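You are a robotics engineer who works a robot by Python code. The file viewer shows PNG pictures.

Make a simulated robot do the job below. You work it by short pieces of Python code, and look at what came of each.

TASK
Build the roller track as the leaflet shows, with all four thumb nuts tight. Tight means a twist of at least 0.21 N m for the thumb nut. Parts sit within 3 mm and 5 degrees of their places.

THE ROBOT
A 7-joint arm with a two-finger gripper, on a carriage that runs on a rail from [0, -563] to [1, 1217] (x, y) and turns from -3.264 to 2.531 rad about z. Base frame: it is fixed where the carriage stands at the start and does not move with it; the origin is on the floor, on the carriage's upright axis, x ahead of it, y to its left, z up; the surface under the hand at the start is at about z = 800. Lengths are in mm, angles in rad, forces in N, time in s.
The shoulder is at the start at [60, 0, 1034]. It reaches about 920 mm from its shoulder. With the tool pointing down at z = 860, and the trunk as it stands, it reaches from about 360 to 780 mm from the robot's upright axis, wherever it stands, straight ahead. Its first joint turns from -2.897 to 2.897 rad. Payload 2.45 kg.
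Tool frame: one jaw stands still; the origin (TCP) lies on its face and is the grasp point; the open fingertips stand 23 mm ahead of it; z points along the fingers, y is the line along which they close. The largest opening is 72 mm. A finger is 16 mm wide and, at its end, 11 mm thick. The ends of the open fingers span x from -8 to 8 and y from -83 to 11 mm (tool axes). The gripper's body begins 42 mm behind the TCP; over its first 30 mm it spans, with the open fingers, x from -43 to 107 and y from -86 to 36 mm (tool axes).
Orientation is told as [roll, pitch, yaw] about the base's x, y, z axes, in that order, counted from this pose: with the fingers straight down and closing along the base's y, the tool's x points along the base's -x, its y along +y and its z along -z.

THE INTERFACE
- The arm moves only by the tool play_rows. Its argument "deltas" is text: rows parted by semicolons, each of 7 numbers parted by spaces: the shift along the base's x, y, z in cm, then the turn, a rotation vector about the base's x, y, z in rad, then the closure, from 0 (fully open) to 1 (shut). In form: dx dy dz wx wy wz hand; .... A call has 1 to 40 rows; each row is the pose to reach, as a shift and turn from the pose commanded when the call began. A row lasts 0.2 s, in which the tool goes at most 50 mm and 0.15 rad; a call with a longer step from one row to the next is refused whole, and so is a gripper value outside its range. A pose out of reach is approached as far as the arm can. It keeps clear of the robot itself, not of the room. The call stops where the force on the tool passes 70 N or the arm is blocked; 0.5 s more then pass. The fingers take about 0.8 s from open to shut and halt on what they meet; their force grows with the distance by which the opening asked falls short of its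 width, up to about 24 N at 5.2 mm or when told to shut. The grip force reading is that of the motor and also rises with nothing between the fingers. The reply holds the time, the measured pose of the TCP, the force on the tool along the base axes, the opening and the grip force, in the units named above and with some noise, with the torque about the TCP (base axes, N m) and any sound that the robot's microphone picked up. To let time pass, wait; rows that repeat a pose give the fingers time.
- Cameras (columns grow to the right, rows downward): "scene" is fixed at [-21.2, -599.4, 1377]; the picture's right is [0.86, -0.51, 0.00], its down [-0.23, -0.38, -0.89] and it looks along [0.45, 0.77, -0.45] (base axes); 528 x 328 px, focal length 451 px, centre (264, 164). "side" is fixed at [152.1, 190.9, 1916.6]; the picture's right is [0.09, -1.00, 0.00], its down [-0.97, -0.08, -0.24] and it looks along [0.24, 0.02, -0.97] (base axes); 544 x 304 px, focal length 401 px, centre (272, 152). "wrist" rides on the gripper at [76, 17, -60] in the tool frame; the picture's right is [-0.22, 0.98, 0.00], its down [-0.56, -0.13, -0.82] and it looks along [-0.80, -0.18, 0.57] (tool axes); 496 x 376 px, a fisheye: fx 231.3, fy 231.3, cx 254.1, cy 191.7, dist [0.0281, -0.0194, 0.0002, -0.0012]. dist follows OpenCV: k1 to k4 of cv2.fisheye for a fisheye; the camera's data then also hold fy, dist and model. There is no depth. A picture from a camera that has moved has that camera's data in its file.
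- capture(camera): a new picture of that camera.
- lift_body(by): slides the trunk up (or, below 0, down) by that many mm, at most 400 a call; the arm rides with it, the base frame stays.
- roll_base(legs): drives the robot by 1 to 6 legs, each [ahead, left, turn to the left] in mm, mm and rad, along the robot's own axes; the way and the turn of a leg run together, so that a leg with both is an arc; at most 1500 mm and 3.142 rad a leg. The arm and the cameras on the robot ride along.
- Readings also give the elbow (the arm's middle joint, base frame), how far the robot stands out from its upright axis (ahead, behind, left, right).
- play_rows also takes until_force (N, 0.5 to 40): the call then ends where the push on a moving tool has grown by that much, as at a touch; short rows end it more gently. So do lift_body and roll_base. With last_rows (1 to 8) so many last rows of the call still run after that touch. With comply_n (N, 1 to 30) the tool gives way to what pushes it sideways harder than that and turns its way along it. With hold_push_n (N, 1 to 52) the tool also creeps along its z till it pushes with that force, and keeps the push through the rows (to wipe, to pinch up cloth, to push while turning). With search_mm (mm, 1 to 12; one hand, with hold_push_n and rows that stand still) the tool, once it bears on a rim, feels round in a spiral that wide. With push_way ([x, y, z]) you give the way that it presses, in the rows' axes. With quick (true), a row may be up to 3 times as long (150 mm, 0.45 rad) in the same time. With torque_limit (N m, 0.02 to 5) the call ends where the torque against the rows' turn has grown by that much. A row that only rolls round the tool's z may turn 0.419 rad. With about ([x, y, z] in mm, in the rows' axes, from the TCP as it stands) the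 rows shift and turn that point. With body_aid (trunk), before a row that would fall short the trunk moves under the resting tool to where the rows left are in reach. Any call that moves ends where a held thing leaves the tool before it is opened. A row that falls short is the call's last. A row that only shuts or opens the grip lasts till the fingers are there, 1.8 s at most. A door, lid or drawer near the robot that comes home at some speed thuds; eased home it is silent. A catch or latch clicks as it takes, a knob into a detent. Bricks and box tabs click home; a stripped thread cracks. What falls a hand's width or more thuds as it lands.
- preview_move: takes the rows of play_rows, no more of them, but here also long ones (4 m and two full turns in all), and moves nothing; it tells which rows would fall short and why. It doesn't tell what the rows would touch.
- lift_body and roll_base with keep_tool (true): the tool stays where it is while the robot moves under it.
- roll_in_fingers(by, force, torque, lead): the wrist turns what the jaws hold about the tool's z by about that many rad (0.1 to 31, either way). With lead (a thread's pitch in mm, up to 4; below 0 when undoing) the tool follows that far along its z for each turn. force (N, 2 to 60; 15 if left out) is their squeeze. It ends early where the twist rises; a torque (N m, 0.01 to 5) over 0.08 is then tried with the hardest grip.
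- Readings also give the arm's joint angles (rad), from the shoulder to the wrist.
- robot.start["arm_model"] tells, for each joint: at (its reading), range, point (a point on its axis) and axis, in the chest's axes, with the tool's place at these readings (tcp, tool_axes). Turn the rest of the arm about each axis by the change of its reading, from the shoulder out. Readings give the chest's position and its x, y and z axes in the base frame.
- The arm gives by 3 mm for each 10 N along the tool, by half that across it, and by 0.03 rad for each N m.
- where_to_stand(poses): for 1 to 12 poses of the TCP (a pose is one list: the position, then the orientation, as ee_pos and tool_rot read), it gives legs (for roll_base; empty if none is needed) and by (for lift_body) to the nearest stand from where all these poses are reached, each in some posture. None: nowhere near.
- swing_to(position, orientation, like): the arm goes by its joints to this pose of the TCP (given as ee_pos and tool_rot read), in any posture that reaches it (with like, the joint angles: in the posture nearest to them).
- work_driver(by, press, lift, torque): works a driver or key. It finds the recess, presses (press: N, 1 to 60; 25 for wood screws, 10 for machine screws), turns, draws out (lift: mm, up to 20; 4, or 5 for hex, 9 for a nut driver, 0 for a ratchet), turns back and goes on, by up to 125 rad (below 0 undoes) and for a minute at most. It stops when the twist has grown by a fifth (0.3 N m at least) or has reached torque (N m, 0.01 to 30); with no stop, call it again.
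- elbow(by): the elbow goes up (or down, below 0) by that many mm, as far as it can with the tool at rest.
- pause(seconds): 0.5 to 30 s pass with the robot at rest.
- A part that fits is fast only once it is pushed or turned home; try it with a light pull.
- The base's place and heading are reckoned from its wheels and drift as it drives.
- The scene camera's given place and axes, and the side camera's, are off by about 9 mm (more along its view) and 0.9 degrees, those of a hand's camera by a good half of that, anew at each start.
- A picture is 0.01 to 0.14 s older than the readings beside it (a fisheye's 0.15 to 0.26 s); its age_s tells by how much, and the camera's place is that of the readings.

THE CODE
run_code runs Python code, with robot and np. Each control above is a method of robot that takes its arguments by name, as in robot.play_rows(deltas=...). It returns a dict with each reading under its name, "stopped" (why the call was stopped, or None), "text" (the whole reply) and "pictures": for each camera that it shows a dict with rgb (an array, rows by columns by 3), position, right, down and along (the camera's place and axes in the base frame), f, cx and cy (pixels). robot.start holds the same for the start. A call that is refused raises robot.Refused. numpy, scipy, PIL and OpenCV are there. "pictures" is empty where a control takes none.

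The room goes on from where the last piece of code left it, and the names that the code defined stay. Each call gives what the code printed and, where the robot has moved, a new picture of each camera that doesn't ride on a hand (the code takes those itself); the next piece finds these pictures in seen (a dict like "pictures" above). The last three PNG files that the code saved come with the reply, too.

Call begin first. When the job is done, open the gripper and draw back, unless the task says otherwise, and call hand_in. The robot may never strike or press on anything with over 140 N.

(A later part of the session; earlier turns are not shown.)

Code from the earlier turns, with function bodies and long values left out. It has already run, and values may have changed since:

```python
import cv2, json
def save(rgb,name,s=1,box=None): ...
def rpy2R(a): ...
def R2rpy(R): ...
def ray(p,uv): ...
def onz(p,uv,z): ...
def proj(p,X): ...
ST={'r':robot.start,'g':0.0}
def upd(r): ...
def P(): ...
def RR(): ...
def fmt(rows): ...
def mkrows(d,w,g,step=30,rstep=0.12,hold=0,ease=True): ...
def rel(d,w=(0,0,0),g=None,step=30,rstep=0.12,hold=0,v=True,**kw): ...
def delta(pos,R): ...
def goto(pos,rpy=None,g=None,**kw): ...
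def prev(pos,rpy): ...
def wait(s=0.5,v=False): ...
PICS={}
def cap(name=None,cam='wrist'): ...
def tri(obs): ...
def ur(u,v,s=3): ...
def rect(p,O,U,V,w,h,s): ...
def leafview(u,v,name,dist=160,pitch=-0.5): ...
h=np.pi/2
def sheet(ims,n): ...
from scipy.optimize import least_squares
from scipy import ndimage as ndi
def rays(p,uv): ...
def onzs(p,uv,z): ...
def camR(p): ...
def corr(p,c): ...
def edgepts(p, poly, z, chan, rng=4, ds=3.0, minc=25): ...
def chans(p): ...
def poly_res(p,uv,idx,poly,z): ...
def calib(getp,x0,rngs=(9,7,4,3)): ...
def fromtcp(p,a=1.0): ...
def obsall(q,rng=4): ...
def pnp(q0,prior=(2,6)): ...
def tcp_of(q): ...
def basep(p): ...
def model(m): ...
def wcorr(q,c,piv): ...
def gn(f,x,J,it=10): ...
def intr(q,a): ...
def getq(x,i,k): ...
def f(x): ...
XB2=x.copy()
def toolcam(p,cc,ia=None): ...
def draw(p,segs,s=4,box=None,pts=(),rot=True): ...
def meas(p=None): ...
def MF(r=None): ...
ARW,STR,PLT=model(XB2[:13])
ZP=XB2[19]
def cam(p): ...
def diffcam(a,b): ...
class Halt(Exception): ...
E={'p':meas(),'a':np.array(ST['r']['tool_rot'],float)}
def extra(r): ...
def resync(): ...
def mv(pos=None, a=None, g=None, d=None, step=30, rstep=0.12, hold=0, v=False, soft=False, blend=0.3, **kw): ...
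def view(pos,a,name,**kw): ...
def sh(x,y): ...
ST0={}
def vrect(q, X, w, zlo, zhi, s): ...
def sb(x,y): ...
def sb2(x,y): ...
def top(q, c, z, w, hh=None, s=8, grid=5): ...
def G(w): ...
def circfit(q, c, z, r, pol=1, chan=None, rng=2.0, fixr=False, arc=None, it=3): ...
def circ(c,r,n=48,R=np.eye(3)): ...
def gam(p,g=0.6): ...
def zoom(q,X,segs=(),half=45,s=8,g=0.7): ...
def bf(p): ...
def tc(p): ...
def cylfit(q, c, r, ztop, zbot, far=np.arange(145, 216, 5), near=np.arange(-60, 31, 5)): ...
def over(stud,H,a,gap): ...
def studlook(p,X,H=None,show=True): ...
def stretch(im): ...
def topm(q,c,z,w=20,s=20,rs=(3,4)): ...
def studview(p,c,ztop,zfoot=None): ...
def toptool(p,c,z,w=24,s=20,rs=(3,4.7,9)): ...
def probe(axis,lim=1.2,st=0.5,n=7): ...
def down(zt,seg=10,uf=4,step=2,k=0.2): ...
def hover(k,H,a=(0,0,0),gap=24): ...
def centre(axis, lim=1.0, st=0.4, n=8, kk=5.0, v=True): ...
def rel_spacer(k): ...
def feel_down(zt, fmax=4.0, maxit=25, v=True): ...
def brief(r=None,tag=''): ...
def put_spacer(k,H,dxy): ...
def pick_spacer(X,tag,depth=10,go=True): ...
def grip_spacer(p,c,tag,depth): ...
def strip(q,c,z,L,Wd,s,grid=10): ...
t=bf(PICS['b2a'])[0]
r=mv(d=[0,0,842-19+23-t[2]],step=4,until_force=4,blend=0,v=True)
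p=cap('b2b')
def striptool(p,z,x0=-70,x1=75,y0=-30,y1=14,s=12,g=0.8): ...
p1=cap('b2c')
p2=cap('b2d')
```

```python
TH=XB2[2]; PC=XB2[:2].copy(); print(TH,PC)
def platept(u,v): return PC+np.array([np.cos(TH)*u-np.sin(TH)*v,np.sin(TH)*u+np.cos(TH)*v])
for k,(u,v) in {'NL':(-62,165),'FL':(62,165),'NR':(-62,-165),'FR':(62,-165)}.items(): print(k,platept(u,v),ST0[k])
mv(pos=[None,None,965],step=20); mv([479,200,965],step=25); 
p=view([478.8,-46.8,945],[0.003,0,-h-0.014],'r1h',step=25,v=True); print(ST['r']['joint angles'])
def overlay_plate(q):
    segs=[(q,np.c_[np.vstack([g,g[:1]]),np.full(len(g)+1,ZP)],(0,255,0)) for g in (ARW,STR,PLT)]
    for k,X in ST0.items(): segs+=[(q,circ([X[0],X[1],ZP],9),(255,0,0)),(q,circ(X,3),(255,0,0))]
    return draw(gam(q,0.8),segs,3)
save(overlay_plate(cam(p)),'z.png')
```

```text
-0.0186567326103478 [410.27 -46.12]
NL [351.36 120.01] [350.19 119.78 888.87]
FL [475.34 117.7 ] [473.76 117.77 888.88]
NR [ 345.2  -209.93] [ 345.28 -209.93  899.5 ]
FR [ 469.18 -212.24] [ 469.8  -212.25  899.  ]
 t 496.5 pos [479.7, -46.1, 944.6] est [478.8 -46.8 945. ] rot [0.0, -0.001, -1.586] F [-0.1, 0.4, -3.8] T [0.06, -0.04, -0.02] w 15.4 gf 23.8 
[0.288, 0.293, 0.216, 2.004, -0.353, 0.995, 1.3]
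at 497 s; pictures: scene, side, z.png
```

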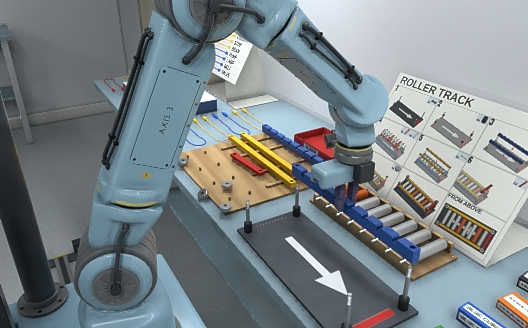

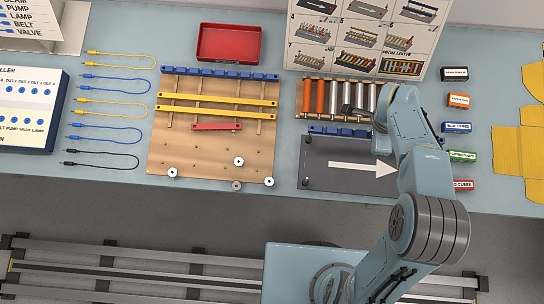

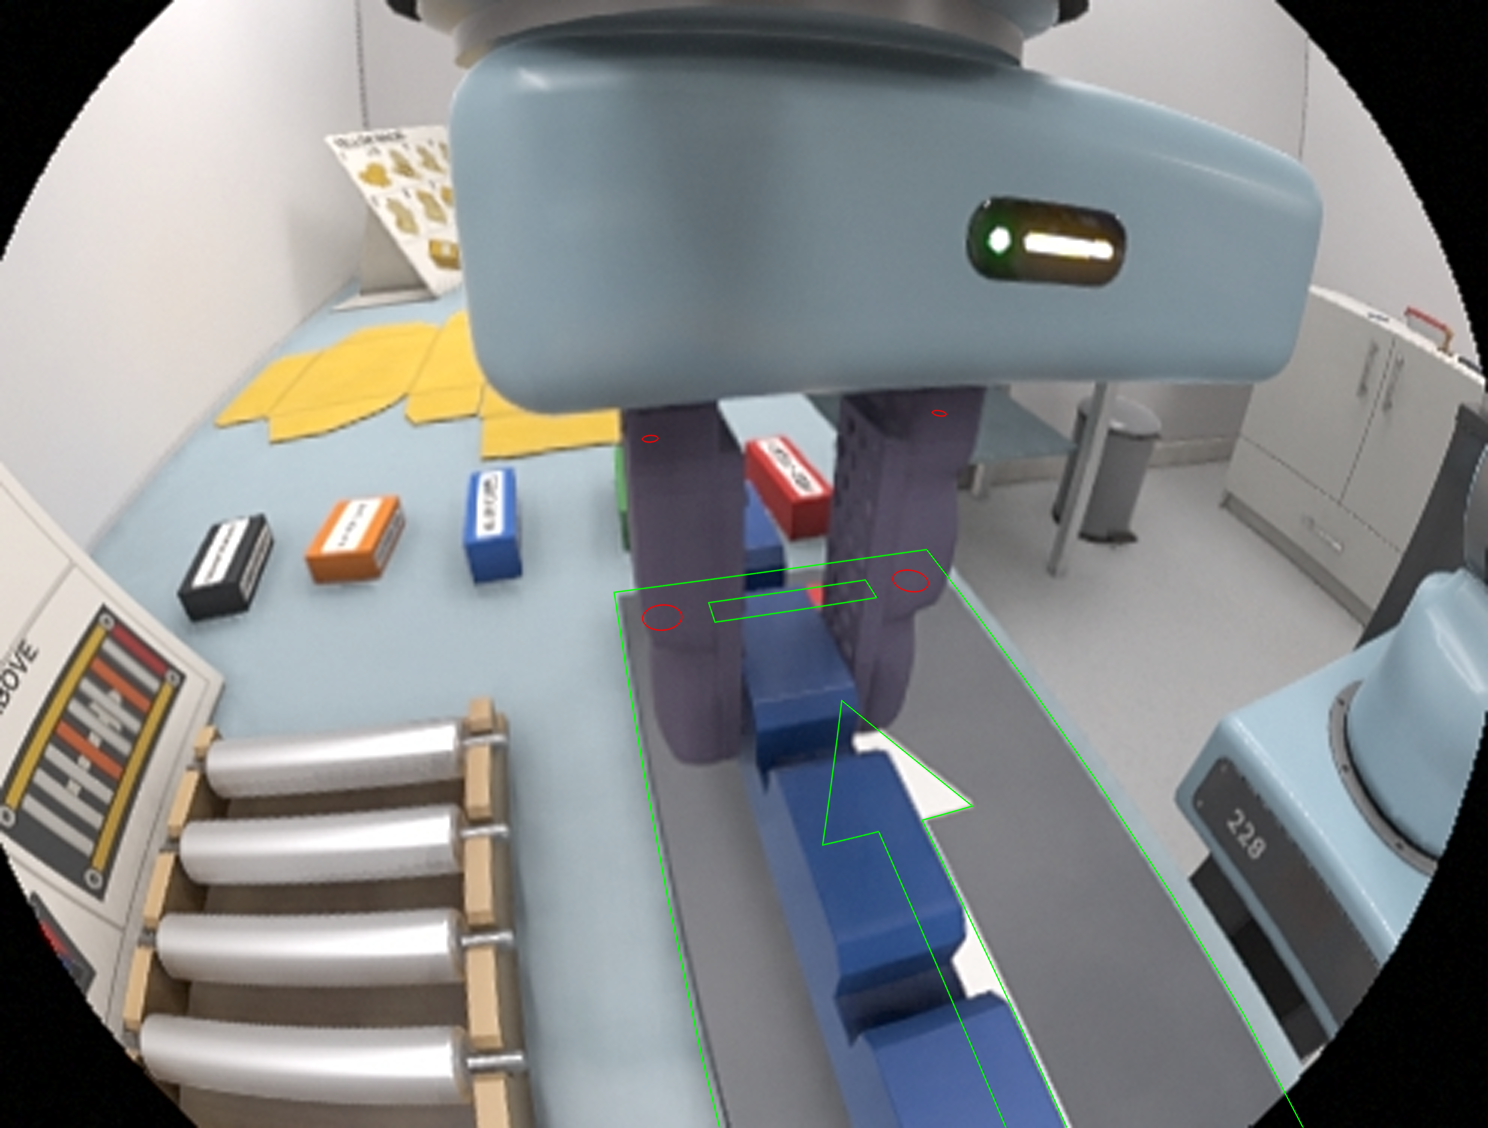

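```python
def linefit(q,a,b,z,chan,pol,rng=2.5,ds=2.0,ex=None):
    # edge near the segment a-b on plane z; normal is a->b turned left; pol=+1: brighter along the normal
    a=np.array(a,float); b=np.array(b,float); L=np.linalg.norm(b-a); t=(b-a)/L; n=np.array([-t[1],t[0]]); S_=[];O=[]
    for s in np.arange(0,L,ds):
        ss=np.arange(-rng-1,rng+1.01,0.1); X=a+t*s+ss[:,None]*n
        U=proj(q,np.c_[X,np.full(len(ss),z)])
        if U.min()<1 or U[:,0].max()>494 or U[:,1].max()>374: continue
        pr=ndi.map_coordinates(chan,[U[:,1],U[:,0]],order=1); g=pol*np.gradient(ndi.gaussian_filter1d(pr,3))*10
        j=np.argmax(g[8:-8])+8
        if g[j]<4: continue
        w=np.maximum(g[j-8:j+9]-0.5*g[j],0); S_.append(s); O.append((ss[j-8:j+9]*w).sum()/w.sum())
    S_=np.array(S_);O=np.array(O)
    r=least_squares(lambda x:x[0]+x[1]*(S_-L/2)-O,[np.median(O),0],loss='cauchy',f_scale=0.15)
    A=a+n*(r.x[0]-r.x[1]*L/2); B=b+n*(r.x[0]+r.x[1]*L/2)
    return A,B,r.x,len(S_),float(np.median(np.abs(r.fun)))
def plate_lines(p,segs):
    q=cam(p); g=q['rgb'].astype(float); out=[]
    for nm,u,v0,v1,ch,pol in segs:
        A,B,x,n,e=linefit(q,platept(u,v0),platept(u,v1),ZP,g.mean(2),pol)
        print(nm,'offset(-x) %.2f'%x[0],'dir %.4f'%(TH+x[1]),n,'%.2f'%e)
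p=PICS['r1h']
plate_lines(p,[('near edge',-81.3,-150,40,0,1),('far edge',81.3,-150,40,0,-1),('shaft',-8.31,-33,45,0,-1)])
q=cam(p); A,B,x,n,e=linefit(q,platept(-8.31-3,-34.47),platept(-28.67+3,-34.47),ZP,q['rgb'].astype(float).mean(2),1,ds=1); print('arrow head base offset(-y)',x,n,e)
qt=tc(p); bl=qt['rgb'][...,2].astype(float)-qt['rgb'][...,0]
for seg in [((-10,-14.8),(70,-14.8))]:
    print('rail',linefit(tc(PICS['b2d']),*seg,4,PICS['b2d']['rgb'][...,2].astype(float)-PICS['b2d']['rgb'][...,0],1,rng=1,ds=1))
    print('rail',linefit(qt,*seg,4,bl,1,rng=1,ds=1))
t,R=bf(p); print(t,R2rpy(R))
for xx in (-165,165): print(t+R@np.array([-0.4+xx,-6.85,28]))
sc=robot.capture(camera='scene')['pictures']['scene']
save(np.hstack([sc['rgb'][160:240,260:340],sc['rgb'][235:315,365:445]]),'y.png',9)
```

```text
near edge offset(-x) -0.23 dir -0.0159 95 0.19
far edge offset(-x) 0.20 dir -0.0174 95 0.16
shaft offset(-x) 1.33 dir -0.0288 39 0.17
arrow head base offset(-y) [0.09 0.  ] 15 0.16428091297999797
rail (array([-10., -15.]), array([ 70.  , -14.82]), array([-0.11,  0.  ]), 79, 0.061421198364059876)
rail (array([-10.  , -14.97]), array([ 70.  , -14.48]), array([0.07, 0.01]), 70, 0.10061534680462311)
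[478.14 -46.23 944.88] [ 0.   -0.   -1.59]
[ 468.7  -211.6   917.43]
[473.87 118.36 916.34]
at 497 s; pictures: y.png
```

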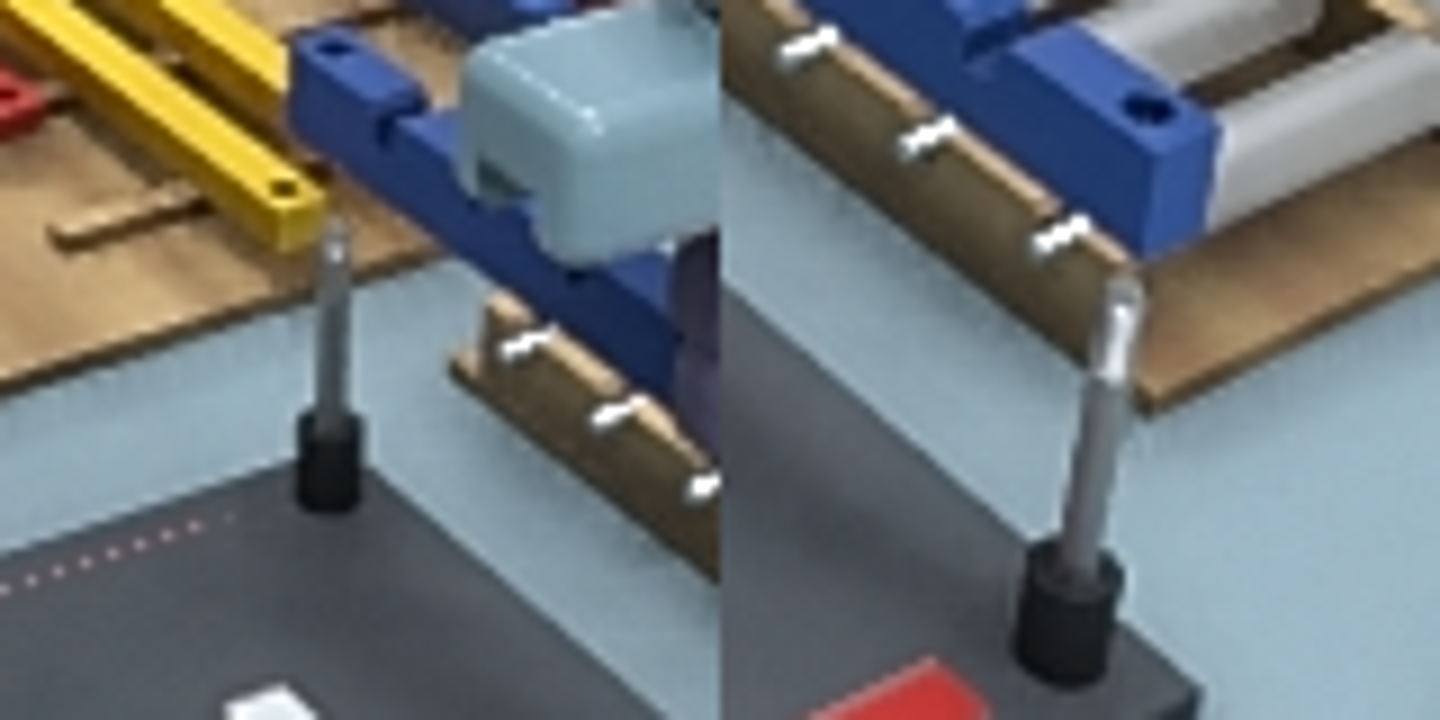

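```python
def FT(n=2):
    Fs=[];Ts=[]
    for i in range(n):
        r=wait(0.5); Fs.append(MF()); Ts.append(r['torque'])
    return np.mean(Fs,0),np.mean(Ts,0)
def creep(dz,st=0.7,F0=None,T0=None,tl=0.09,fl=1.3,v=True):
    n=int(round(abs(dz)/st))
    for i in range(n):
        r=mv(d=[0,0,np.sign(dz)*st],hold=3,blend=0); F=MF()-F0; T=np.array(r['torque'])-T0
        if np.abs(T).max()>tl*0.75 or np.linalg.norm(F)>fl*0.75:
            F,T=FT(3); F=F-F0; T=T-T0
            if v: print('   z %.1f'%E['p'][2],F,np.round(T,3))
            if np.abs(T).max()>tl or np.linalg.norm(F)>fl: return False,F,T
    return True,F,T
mv(d=[0.9,-0.5,-13],step=5,blend=0,hold=2); F0,T0=FT(6); print(F0,T0,P())
print(creep(-12,F0=F0,T0=T0),E['p'],P())
sc=robot.capture(camera='scene')['pictures']['scene']
save(np.hstack([sc['rgb'][160:240,260:340],sc['rgb'][235:315,365:445]]),'y.png',9)
```

```text
[ 0.04  0.07 -3.36] [-0.01 -0.02  0.  ] [479.8 -47.3 932.6]
(True, array([ 0.21,  0.45, -0.08]), array([0.01, 0.  , 0.05])) [479.7 -47.3 920.1] [480.1 -47.8 919.4]
at 516 s; pictures: scene, side, y.png
```

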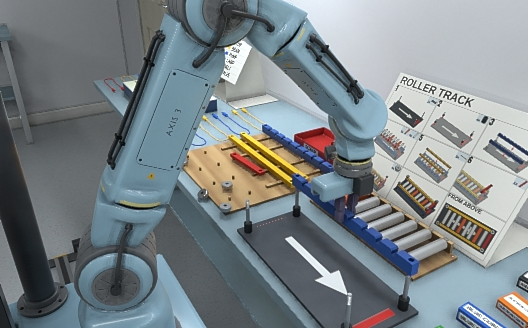

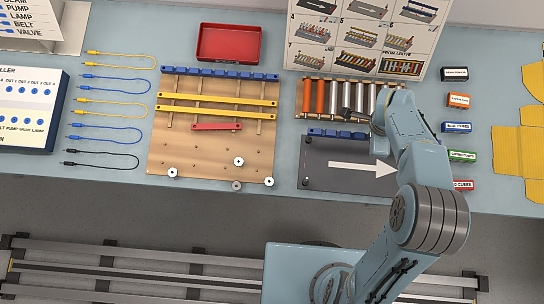

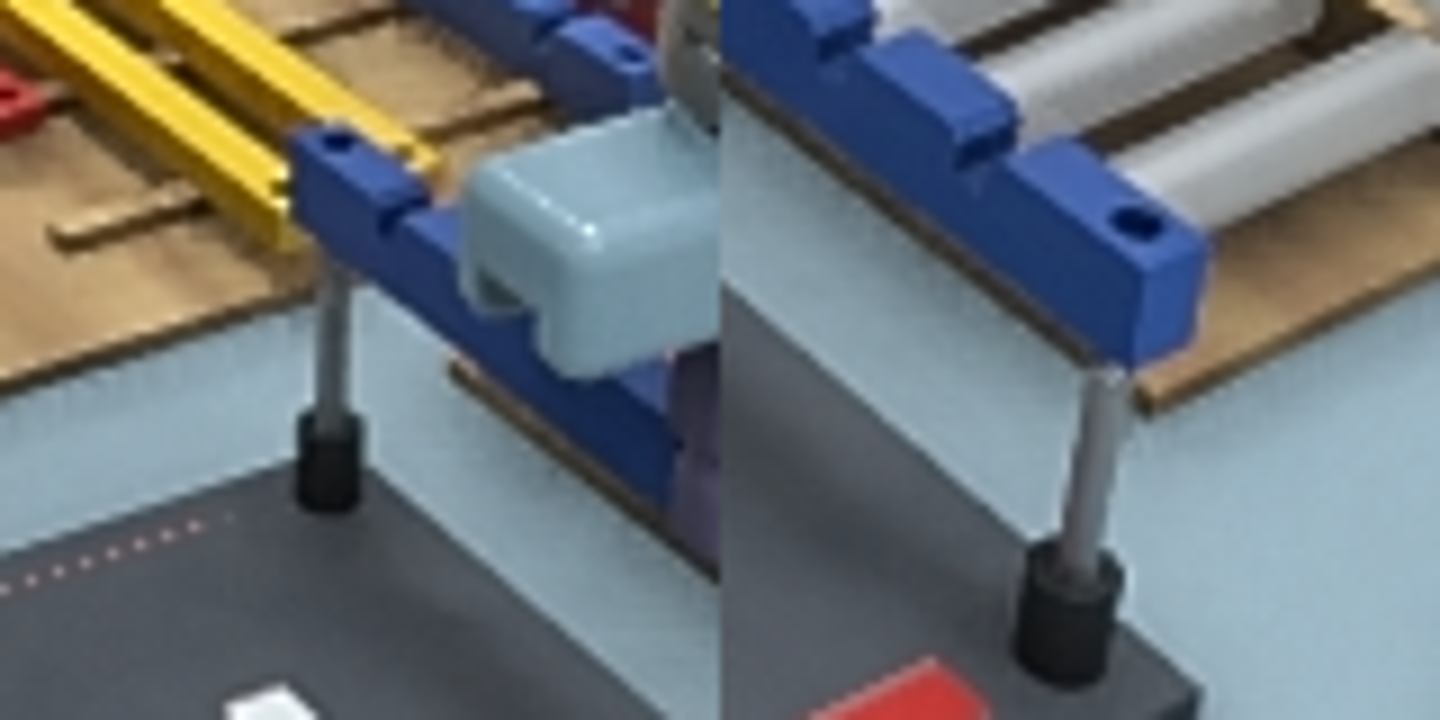

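```python
res=creep(-25,F0=F0,T0=T0); print(res,E['p'],P())
def scn(name='y.png',boxes=((160,240,260,340),(235,315,365,445))):
    sc=robot.capture(camera='scene')['pictures']['scene']
    save(np.hstack([sc['rgb'][a:b,c:d] for a,b,c,d in boxes]),name,8)
scn()
```

```text
z 911.7 [0.07 0.1  0.38] [ 0.01  0.01 -0.01]
(True, array([-0.02, -0.32,  0.13]), array([0.03, 0.01, 0.02])) [479.7 -47.3 894.9] [479.7 -47.1 895.4]
at 550 s; pictures: scene, side, y.png
```

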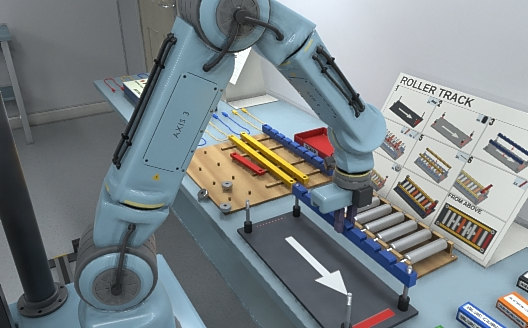

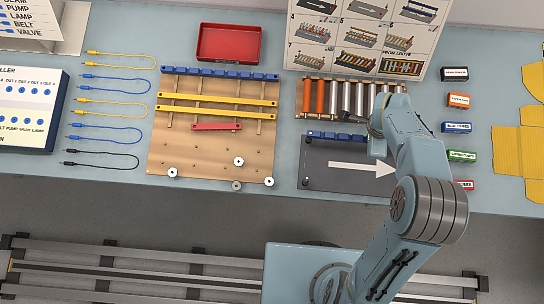

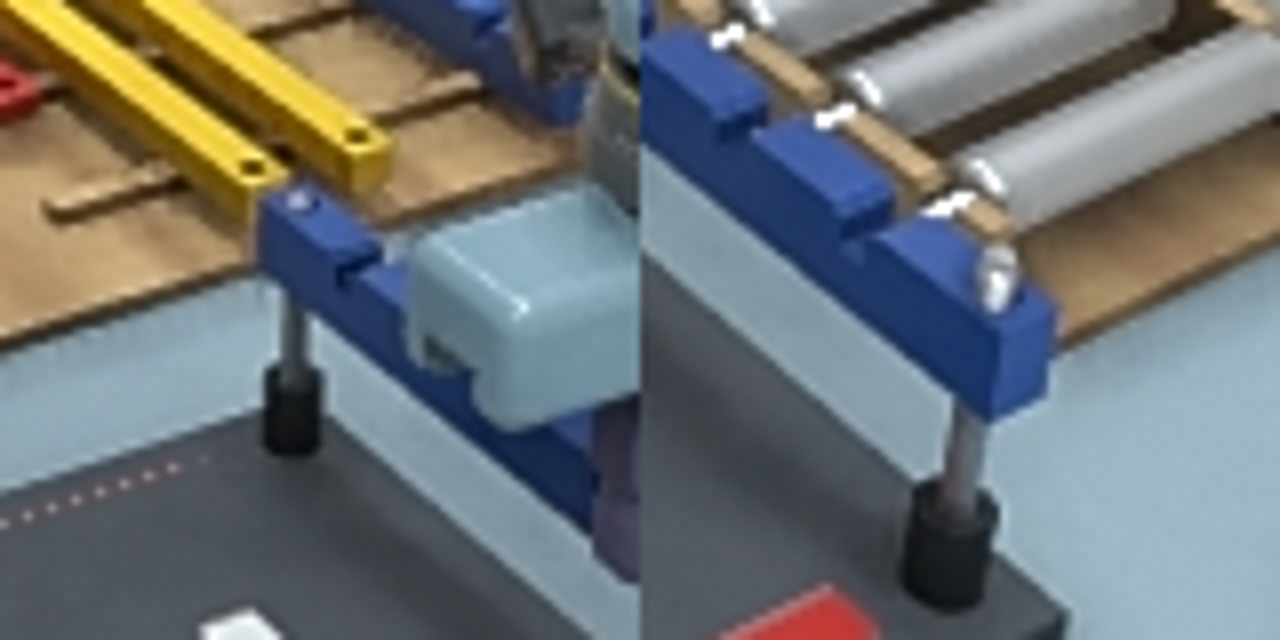

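```python
res=creep(-28,st=1.4,F0=F0,T0=T0); print(res,E['p'],P())
if res[0]:
    res=creep(-9,st=0.6,F0=F0,T0=T0,fl=2.5,tl=0.15); print(res,E['p'],P())
scn(boxes=((170,250,260,340),(245,325,365,445)))
```

```text
(True, array([ 0.46,  0.14, -0.05]), array([ 0.01,  0.02, -0.03])) [479.7 -47.3 866.9] [481.1 -47.6 867.4]
   z 862.1 [-0.27  0.06  2.9 ] [-0.01  0.03 -0.03]
(False, array([-0.27,  0.06,  2.9 ]), array([-0.01,  0.03, -0.03])) [479.7 -47.3 862.1] [479.8 -46.5 863.1]
at 577 s; pictures: scene, side, y.png
```

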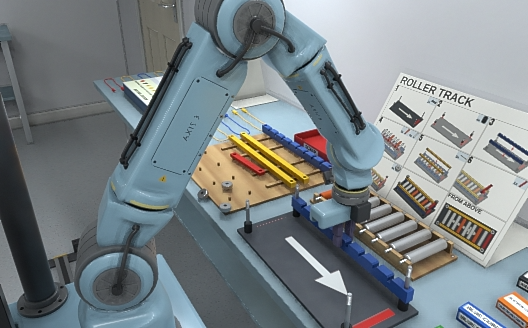

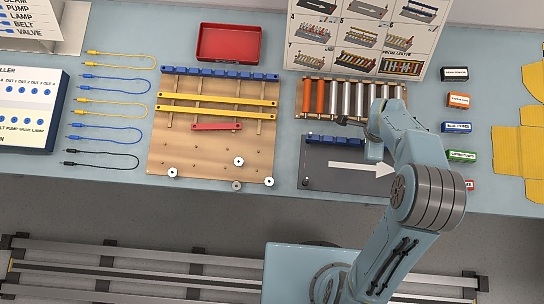

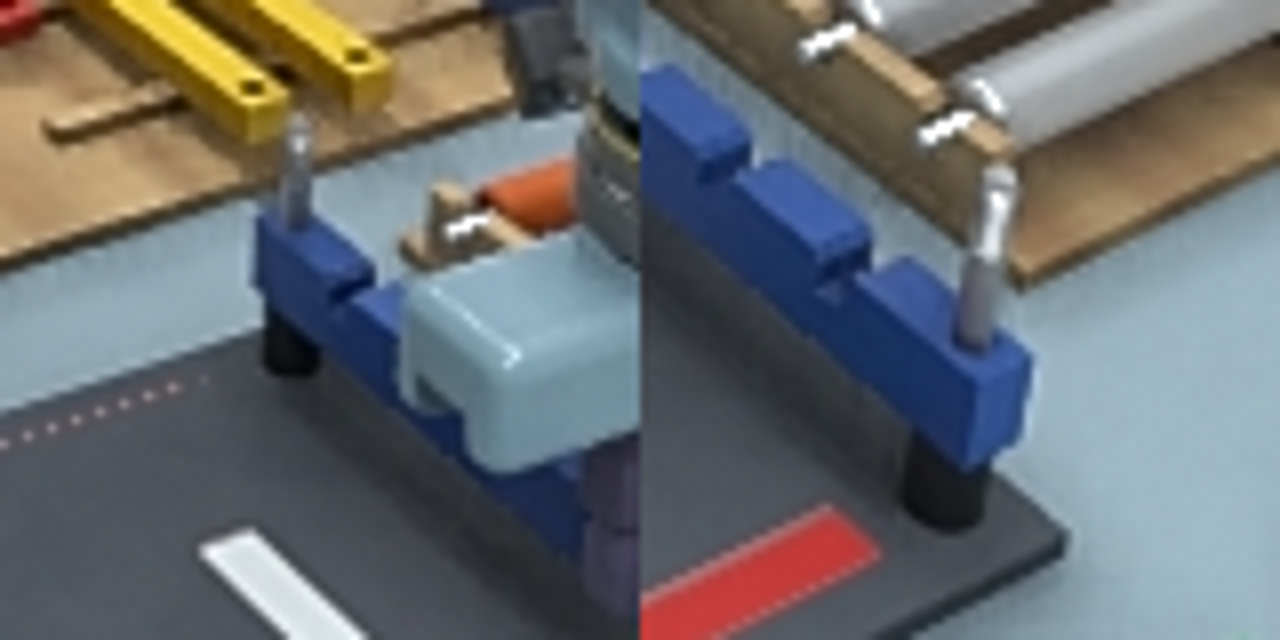

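```python
mv(g=G(24),hold=3,blend=0,v=True); mv(d=[3,0,0],hold=1,blend=0,v=True); mv(d=[0,0,30],step=8); mv(pos=[None,None,960])
mv([560,300,950],[0,0,-h-0.007]); mv([662,392.5,930])
p=view([653+8+2,392.5,842+23+8],[0,0,-h-0.009],'b1a',v=True); print(ST['r']['joint angles'])
t,R=bf(p); print(t)
save(striptool(p,t[2]-842),'z.png')
```

```text
t 578.2 pos [479.6, -46.8, 861.9] est [479.7 -47.3 862.1] rot [-0.001, -0.002, -1.585] F [0.2, -0.21, 0.05] T [0.0, 0.0, 0.05] w 23.7 gf 0.0 
 t 578.7 pos [481.6, -47.7, 861.7] est [482.7 -47.3 862.1] rot [-0.001, 0.0, -1.585] F [-0.4, 0.0, -0.1] T [0.01, 0.02, 0.01] w 23.7 gf 0.0 
 t 586.2 pos [657.4, 388.1, 930.5] est [656.6 388.  930. ] rot [0.0, -0.005, -1.577] F [-0.2, 1.1, 0.2] T [0.0, 0.02, -0.01] w 23.7 gf 0.0 
    out of reach, approached as far as the arm can: row 6 (row 6: the arm is stretched; short by 7.0 mm and 0.0 rad)
Traceback (most recent call last):
  File "code59", line 3, in <module>
    mv([560,300,950],[0,0,-h-0.007]); mv([662,392.5,930])
                                      ~~^^^^^^^^^^^^^^^^^
  File "code23", line 38, in mv
    if not ('until_force' in kw or special or 'torque_limit' in kw or soft): raise Halt('off by %.1f mm %.3f rad'%(err,rerr))
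                                                                             ^^^^^^^^^^^^^^^^^^^^^^^^^^^^^^^^^^^^^^^^^^^^^^^^
Halt: off by 6.4 mm 0.004 rad
at 586 s; pictures: scene, side
```

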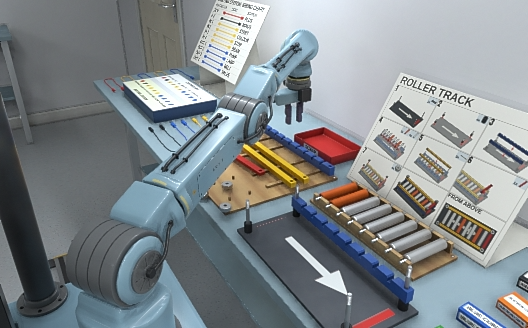

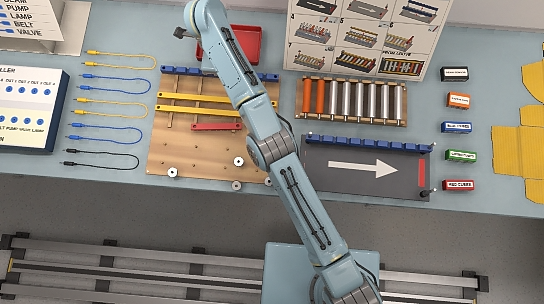

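```python
mv([630,380,900]); 
def lift(by):
    r=upd(robot.lift_body(by=by)); wait(0.5); resync(); print('trunk',ST['r']['trunk travel left (down, up)'],E)
lift(110)
mv([650,390,930])
p=view([653+8+2,392.5,842+23+8],[0,0,-h-0.009],'b1a',v=True); print(ST['r']['joint angles'])
t,R=bf(p); print(t)
save(striptool(p,t[2]-842),'z.png')
```

```text
trunk [-526.0, 64.0] {'p': array([ 630.13,  377.06, 1010.56]), 'a': array([ 0.  , -0.  , -1.58])}
 t 591.7 pos [664.0, 395.0, 873.4] est [663.3 393.2 873.1] rot [0.001, 0.005, -1.579] F [-0.5, 0.1, 0.2] T [-0.03, 0.02, -0.03] w 23.7 gf 0.0 
[-0.524, 1.297, 0.209, 0.599, -0.642, 1.491, 1.794]
[663.07 394.36 872.34]
at 592 s; pictures: scene, side, z.png
```

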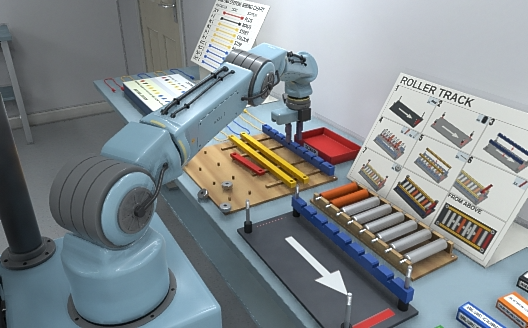

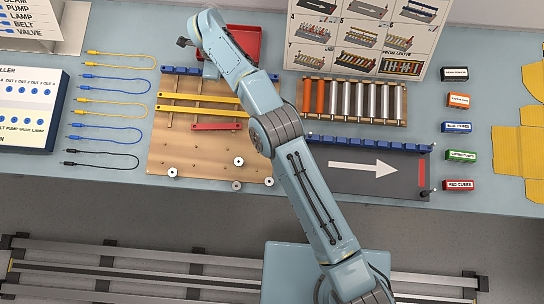

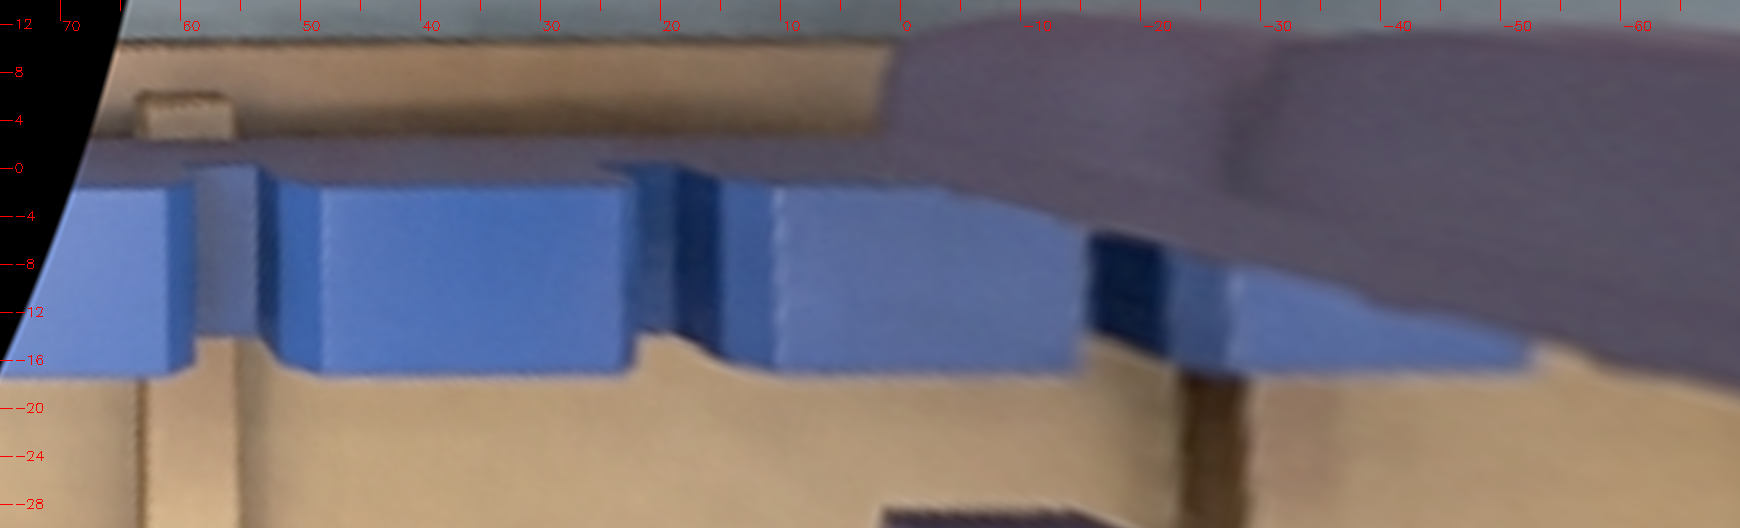

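```python
t=bf(PICS['b1a'])[0]
mv(d=[-1.2,-2.4,0],hold=1,blend=0)
r=mv(d=[0,0,842-19+23-t[2]],step=4,until_force=4,blend=0,v=True); assert not r['stopped']
wait(0.5); p=cap('b1b')
mv(g=1,hold=5,blend=0,v=True)
mv(d=[0,0,6],step=2,blend=0,hold=3,v=True); 
mv(d=[0,0,34],step=6,blend=0,hold=3,v=True); p2=cap('b1d')
save(np.vstack([striptool(x,4) for x in (p,p2)]),'z.png')
print('rail',linefit(tc(p2),(-10,-14.8),(70,-14.8),4,p2['rgb'][...,2].astype(float)-p2['rgb'][...,0],1,rng=1,ds=1))
```

```text
t 594.5 pos [663.1, 391.9, 846.1] est [662.1 390.8 846.8] rot [0.001, 0.004, -1.579] F [0.3, -0.5, -0.1] T [0.0, -0.01, 0.02] w 23.7 gf 0.0 
 t 596.6 pos [662.9, 391.9, 846.5] est [662.1 390.8 846.8] rot [0.001, 0.004, -1.578] F [-0.78, -0.23, 0.02] T [0.01, 0.02, 0.02] w 15.5 gf 23.8 
 t 597.9 pos [662.8, 392.4, 853.7] est [662.1 390.8 852.8] rot [0.003, 0.004, -1.578] F [0.25, -0.3, -3.31] T [0.04, -0.03, -0.03] w 15.5 gf 23.4 
 t 600.0 pos [662.7, 391.9, 887.0] est [662.1 390.8 886.8] rot [0.001, 0.004, -1.579] F [-0.04, -0.12, -3.38] T [0.02, -0.03, 0.01] w 15.5 gf 24.0 
rail (array([-10.  , -14.56]), array([ 70.  , -14.27]), array([0.39, 0.  ]), 73, 0.07077098431216783)
at 600 s; pictures: scene, side, z.png
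```

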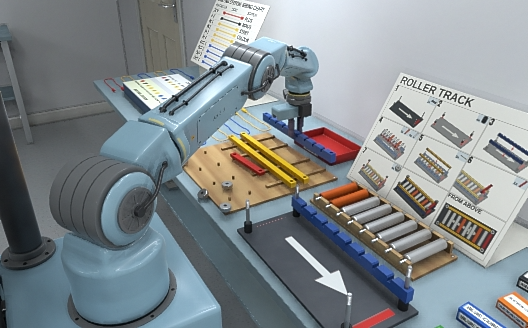

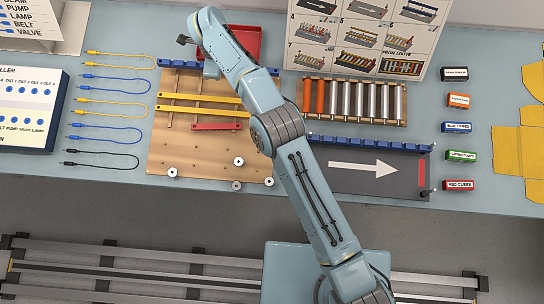

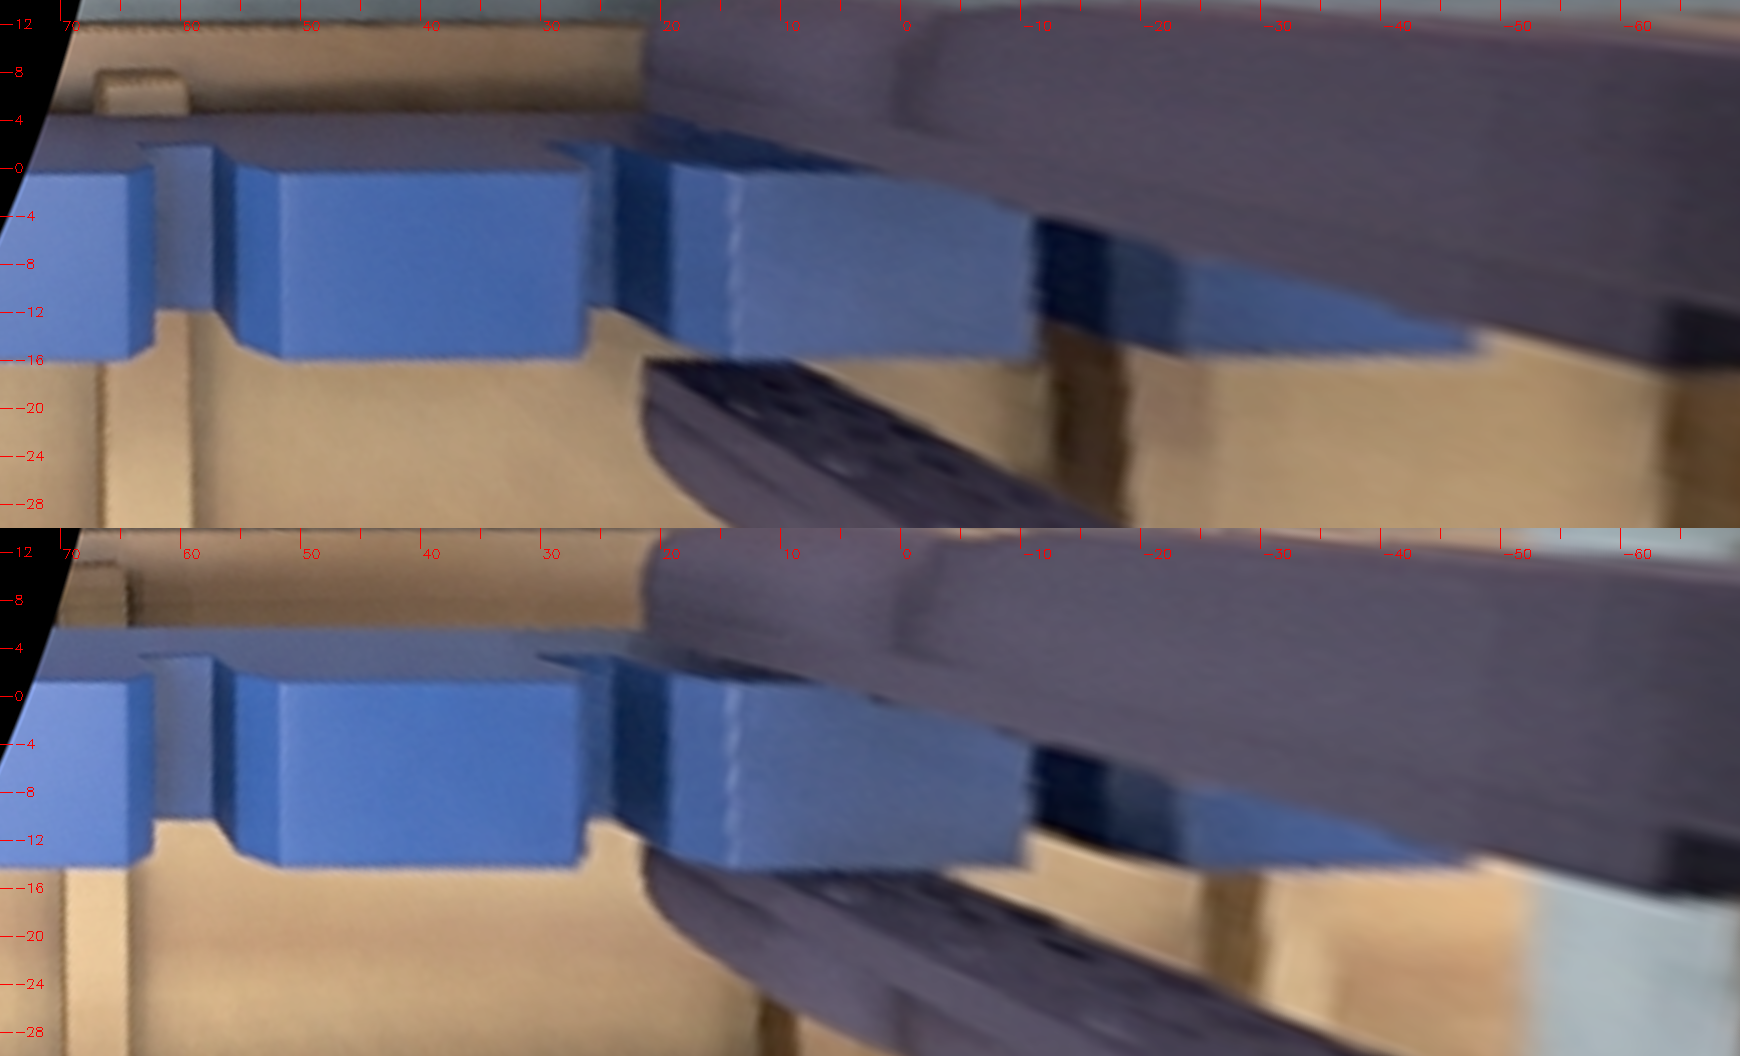

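```python
mv([650,390,940],step=20); mv([560,330,1000],step=25)
r=upd(robot.lift_body(by=-110,keep_tool=True)); wait(0.5); resync(); brief(); print(ST['r']['trunk travel left (down, up)'])
mv([480,100,975],step=25)
TH=-0.0166
c=platept(-62,0); print(c)
p=view([c[0]+6.85,c[1]-0.65-0.1,948],[0.001,0,-h-0.015],'r2h',step=25,v=True); print(ST['r']['joint angles'])
save(overlay_plate(cam(p)),'z.png')
t,R=bf(p); print(t,R2rpy(R)*1000)
for xx in (-165,165): print(t+R@np.array([0.65+xx,-6.85+xx*0.002,31]),platept(-62,xx))
```

```text
t 605.6 pos [561.5, 331.2, 1000.4] est [560.3 330.4 999.9] rot [0.001, 0.004, -1.579] F [0.12, -0.34, -3.67] T [-0.03, -0.05, -0.02] w 15.5 gf 23.7 
[-416.0, 174.0]
[348.28 -45.09]
 t 610.3 pos [356.8, -45.6, 948.0] est [355.1 -45.8 948. ] rot [0.002, -0.003, -1.587] F [-0.2, -1.1, -3.0] T [-0.03, 0.01, -0.01] w 15.5 gf 24.0 
[0.229, 0.026, 0.08, 2.356, -0.237, 0.883, 1.208]
[355.98 -46.11 947.99] [    1.33    -2.92 -1586.87]
[ 346.2  -210.42  917.46] [ 345.54 -210.06]
[352.17 119.53 916.5 ] [351.02 119.89]
at 611 s; pictures: scene, side, z.png
```

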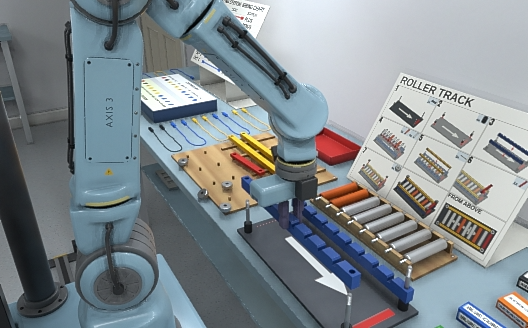

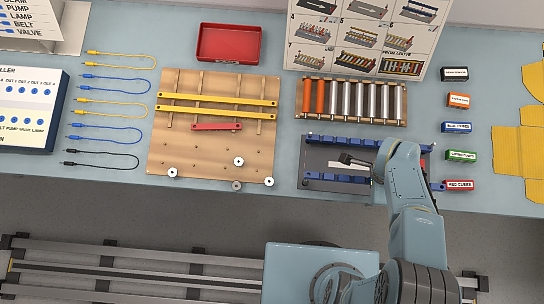

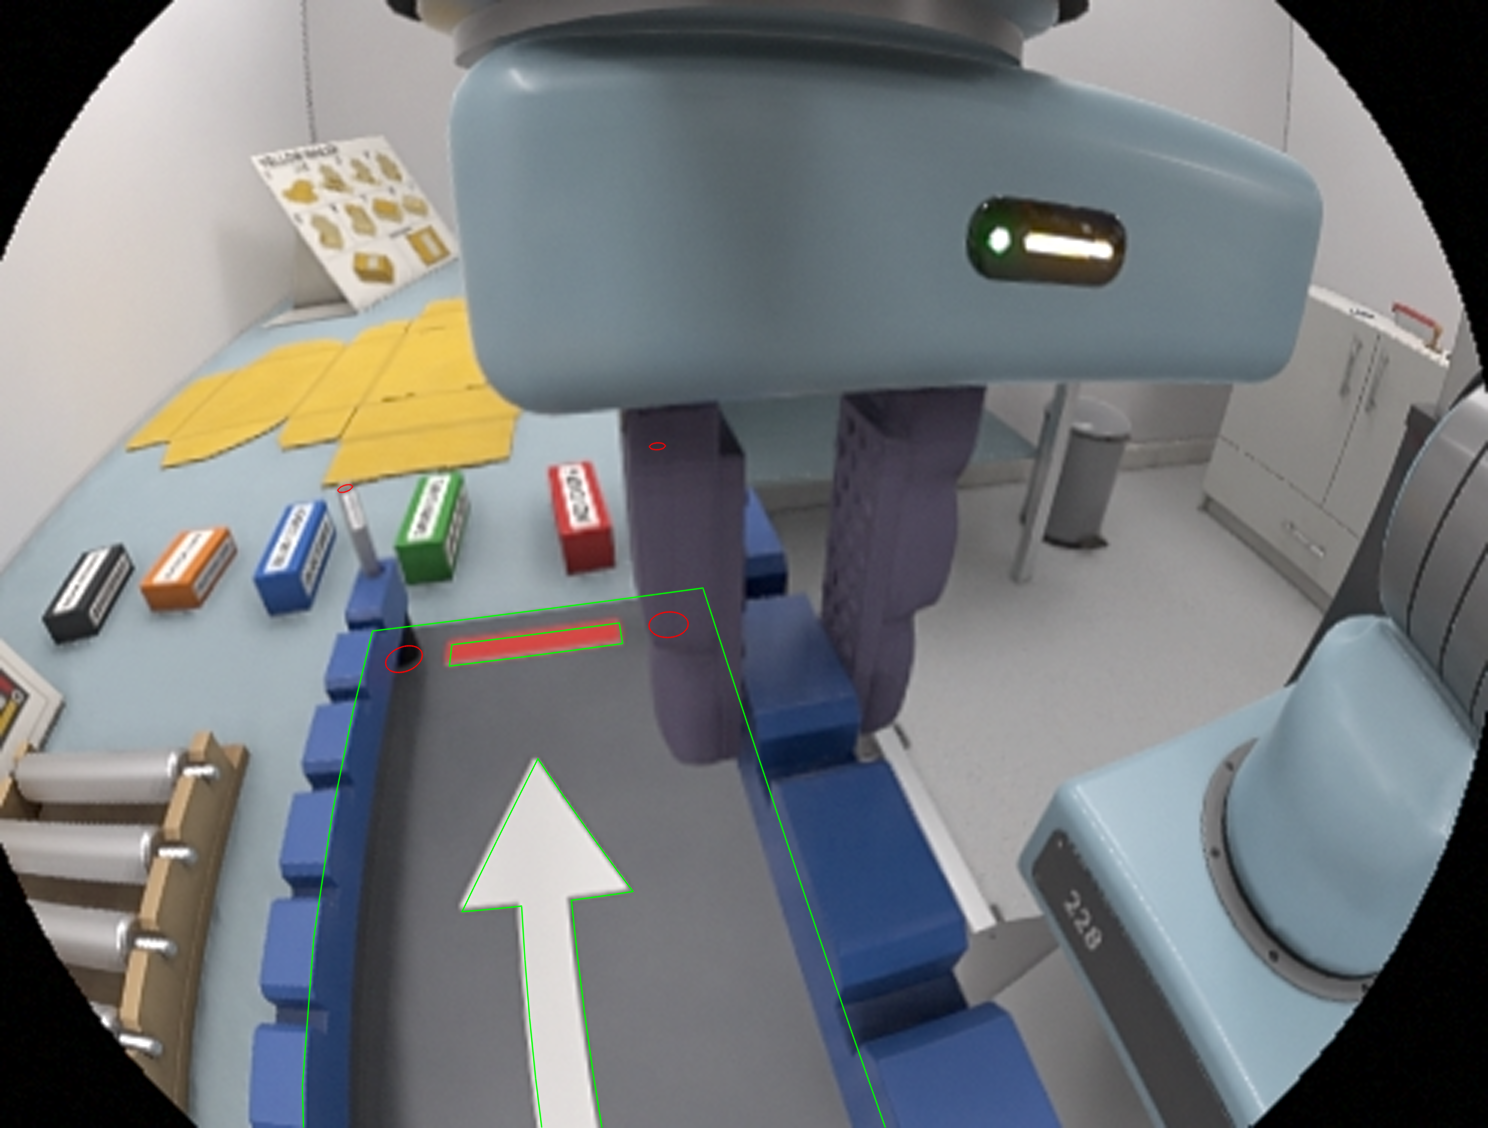

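```python
def arrowfit(p,zfree=False,stripe=False):
    q=cam(p); m=XB2[:13].copy(); z=ZP
    for rng in (4,2):
        pg=model(m); g,r=chans(q); oa=edgepts(q,pg[0],z,g,rng,ds=2,minc=80)
        def f(x):
            mm=m.copy(); mm[:3]=x[:3]; zz=x[3] if zfree else ZP
            return np.r_[poly_res(q,*oa,model(mm)[0],zz),(x[3]-ZP)*0.1]
        s=least_squares(f,np.r_[m[:3],z],loss='cauchy',f_scale=0.3,x_scale=[1,1,0.01,1]); m[:3]=s.x[:3]; z=s.x[3]
    print('plate',np.round(s.x[:2],2),'th %.4f z %.1f'%(s.x[2],s.x[3]),len(s.fun),'%.2f'%np.median(np.abs(s.fun)))
    return s.x
def ppt(x,u,v): return x[:2]+np.array([np.cos(x[2])*u-np.sin(x[2])*v,np.sin(x[2])*u+np.cos(x[2])*v])
p=PICS['r2h']
for zf in (False,True):
    x=arrowfit(p,zf); print(ppt(x,-62,-165),ppt(x,-62,165))
for k in ['cal8','cal9','cal6','cal3']: arrowfit(PICS[k])
```

```text
plate [411.41 -47.4 ] th -0.0190 z 808.9 153 0.06
[ 346.29 -211.19] [352.55 118.75]
plate [411.29 -46.9 ] th -0.0190 z 809.7 152 0.04
[ 346.17 -210.69] [352.43 119.25]
plate [409.73 -46.34] th -0.0159 z 808.9 156 0.06
plate [410.07 -46.65] th -0.0192 z 808.9 153 0.06
plate [410.63 -46.46] th -0.0179 z 808.9 219 0.05
plate [410.71 -46.88] th -0.0197 z 808.9 115 0.05
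at 611 s; pictures: none, as the robot has not moved
```

```python
mv(d=[0.1,-0.4,-13],step=5,blend=0,hold=2); F0,T0=FT(6); print(F0,T0,P())
res=creep(-38,F0=F0,T0=T0); print(res,E['p'],P())
scn(boxes=((165,245,215,295),(245,325,310,390)))
```

```text
[-0.07 -0.2  -3.14] [ 0.   -0.04  0.01] [355.4 -46.2 935.6]
   z 920.3 [-0.01  0.24 -0.04] [ 0.01  0.02 -0.02]
   z 910.5 [1.22 0.04 0.04] [-0.01 -0.01  0.02]
   z 909.8 [0.17 0.4  0.56] [-0.1   0.02 -0.  ]
(False, array([0.17, 0.4 , 0.56]), array([-0.1 ,  0.02, -0.  ])) [355.23 -46.24 909.8 ] [355.2 -47.3 910.7]
at 652 s; pictures: scene, side, y.png
```

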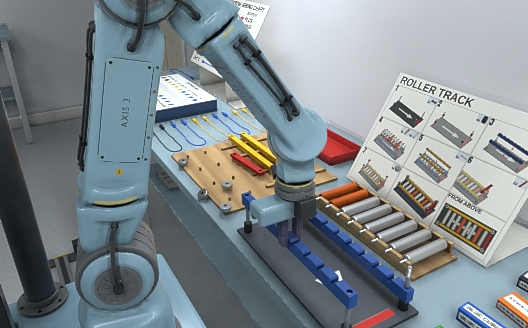

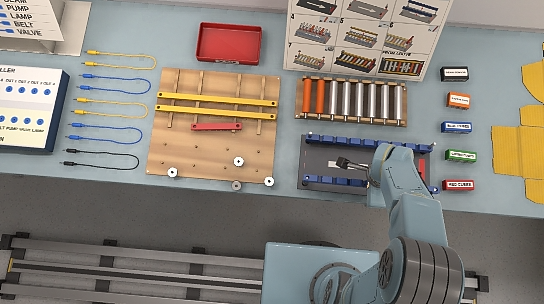

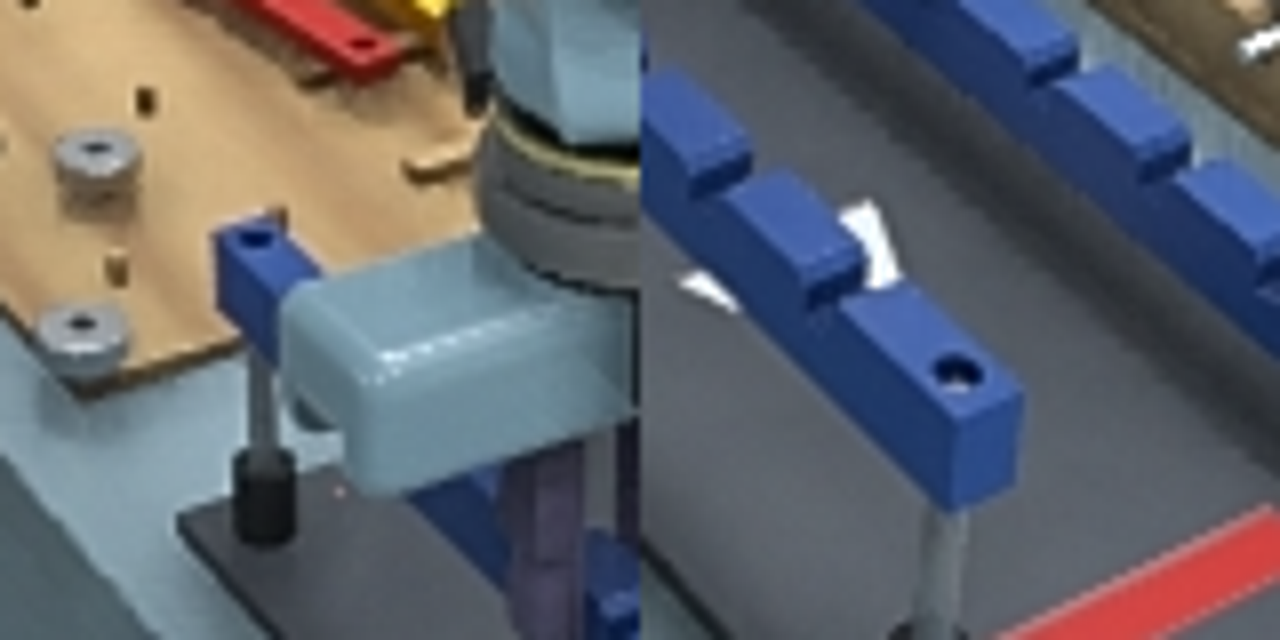

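```python
def wiggle(F0,T0,first=None,rad=(0.5,0.9,1.3),tl=0.05,fl=0.45):
    base=E['p'].copy(); a0=0 if first is None else np.arctan2(first[1],first[0])
    for r in rad:
        for th in a0+np.array([0,1,2,3,4,5])*np.pi/3:
            mv(pos=[base[0]+r*np.cos(th),base[1]+r*np.sin(th),None],hold=3,blend=0); F,T=FT(2); F-=F0; T-=T0
            print('   wig',np.round(E['p']-base,1),F,np.round(T,3))
            if np.hypot(T[0],T[1])<tl and F[2]<fl: return True
    mv(pos=base,blend=0); return False
def seat(zt,F0,T0,st=0.7,maxit=8):
    for it in range(maxit):
        ok,F,T=creep(zt-E['p'][2],st=st,F0=F0,T0=T0)
        if ok: return True
        if np.hypot(T[0],T[1])<0.06 and F[2]<0.8:
            # only a side load: give way to it
            mv(d=[np.clip(F[0]*0.25,-.5,.5),np.clip(F[1]*0.25,-.5,.5),0],a=E['a']+[0,0,np.clip(T[2]*0.015,-0.002,0.002)],blend=0); continue
        if not wiggle(F0,T0,F[:2]): return False
        if E['p'][2]<zt+st/2: return True
    return False
print(wiggle(F0,T0,[1,0.5]))
print(seat(896,F0,T0),E['p'],P())
```

```text
wig [0.4 0.2 0. ] [-0.2   0.22  0.53] [-0.12  0.01 -0.01]
   wig [0.  0.5 0. ] [-0.04  0.53  0.28] [-0.07  0.04 -0.02]
   wig [-0.4  0.3  0. ] [0.09 0.14 0.35] [-0.08  0.01  0.01]
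   wig [-0.4 -0.2  0. ] [1.41 2.6  0.33] [-0.02  0.02  0.03]
True
   z 909.1 [1.19 2.67 0.43] [-0.04  0.    0.01]
   z 905.6 [0.42 2.93 0.38] [-0.02  0.    0.01]
True [355.18 -45.46 895.8 ] [357.  -45.8 894.7]
at 681 s; pictures: scene, side
```

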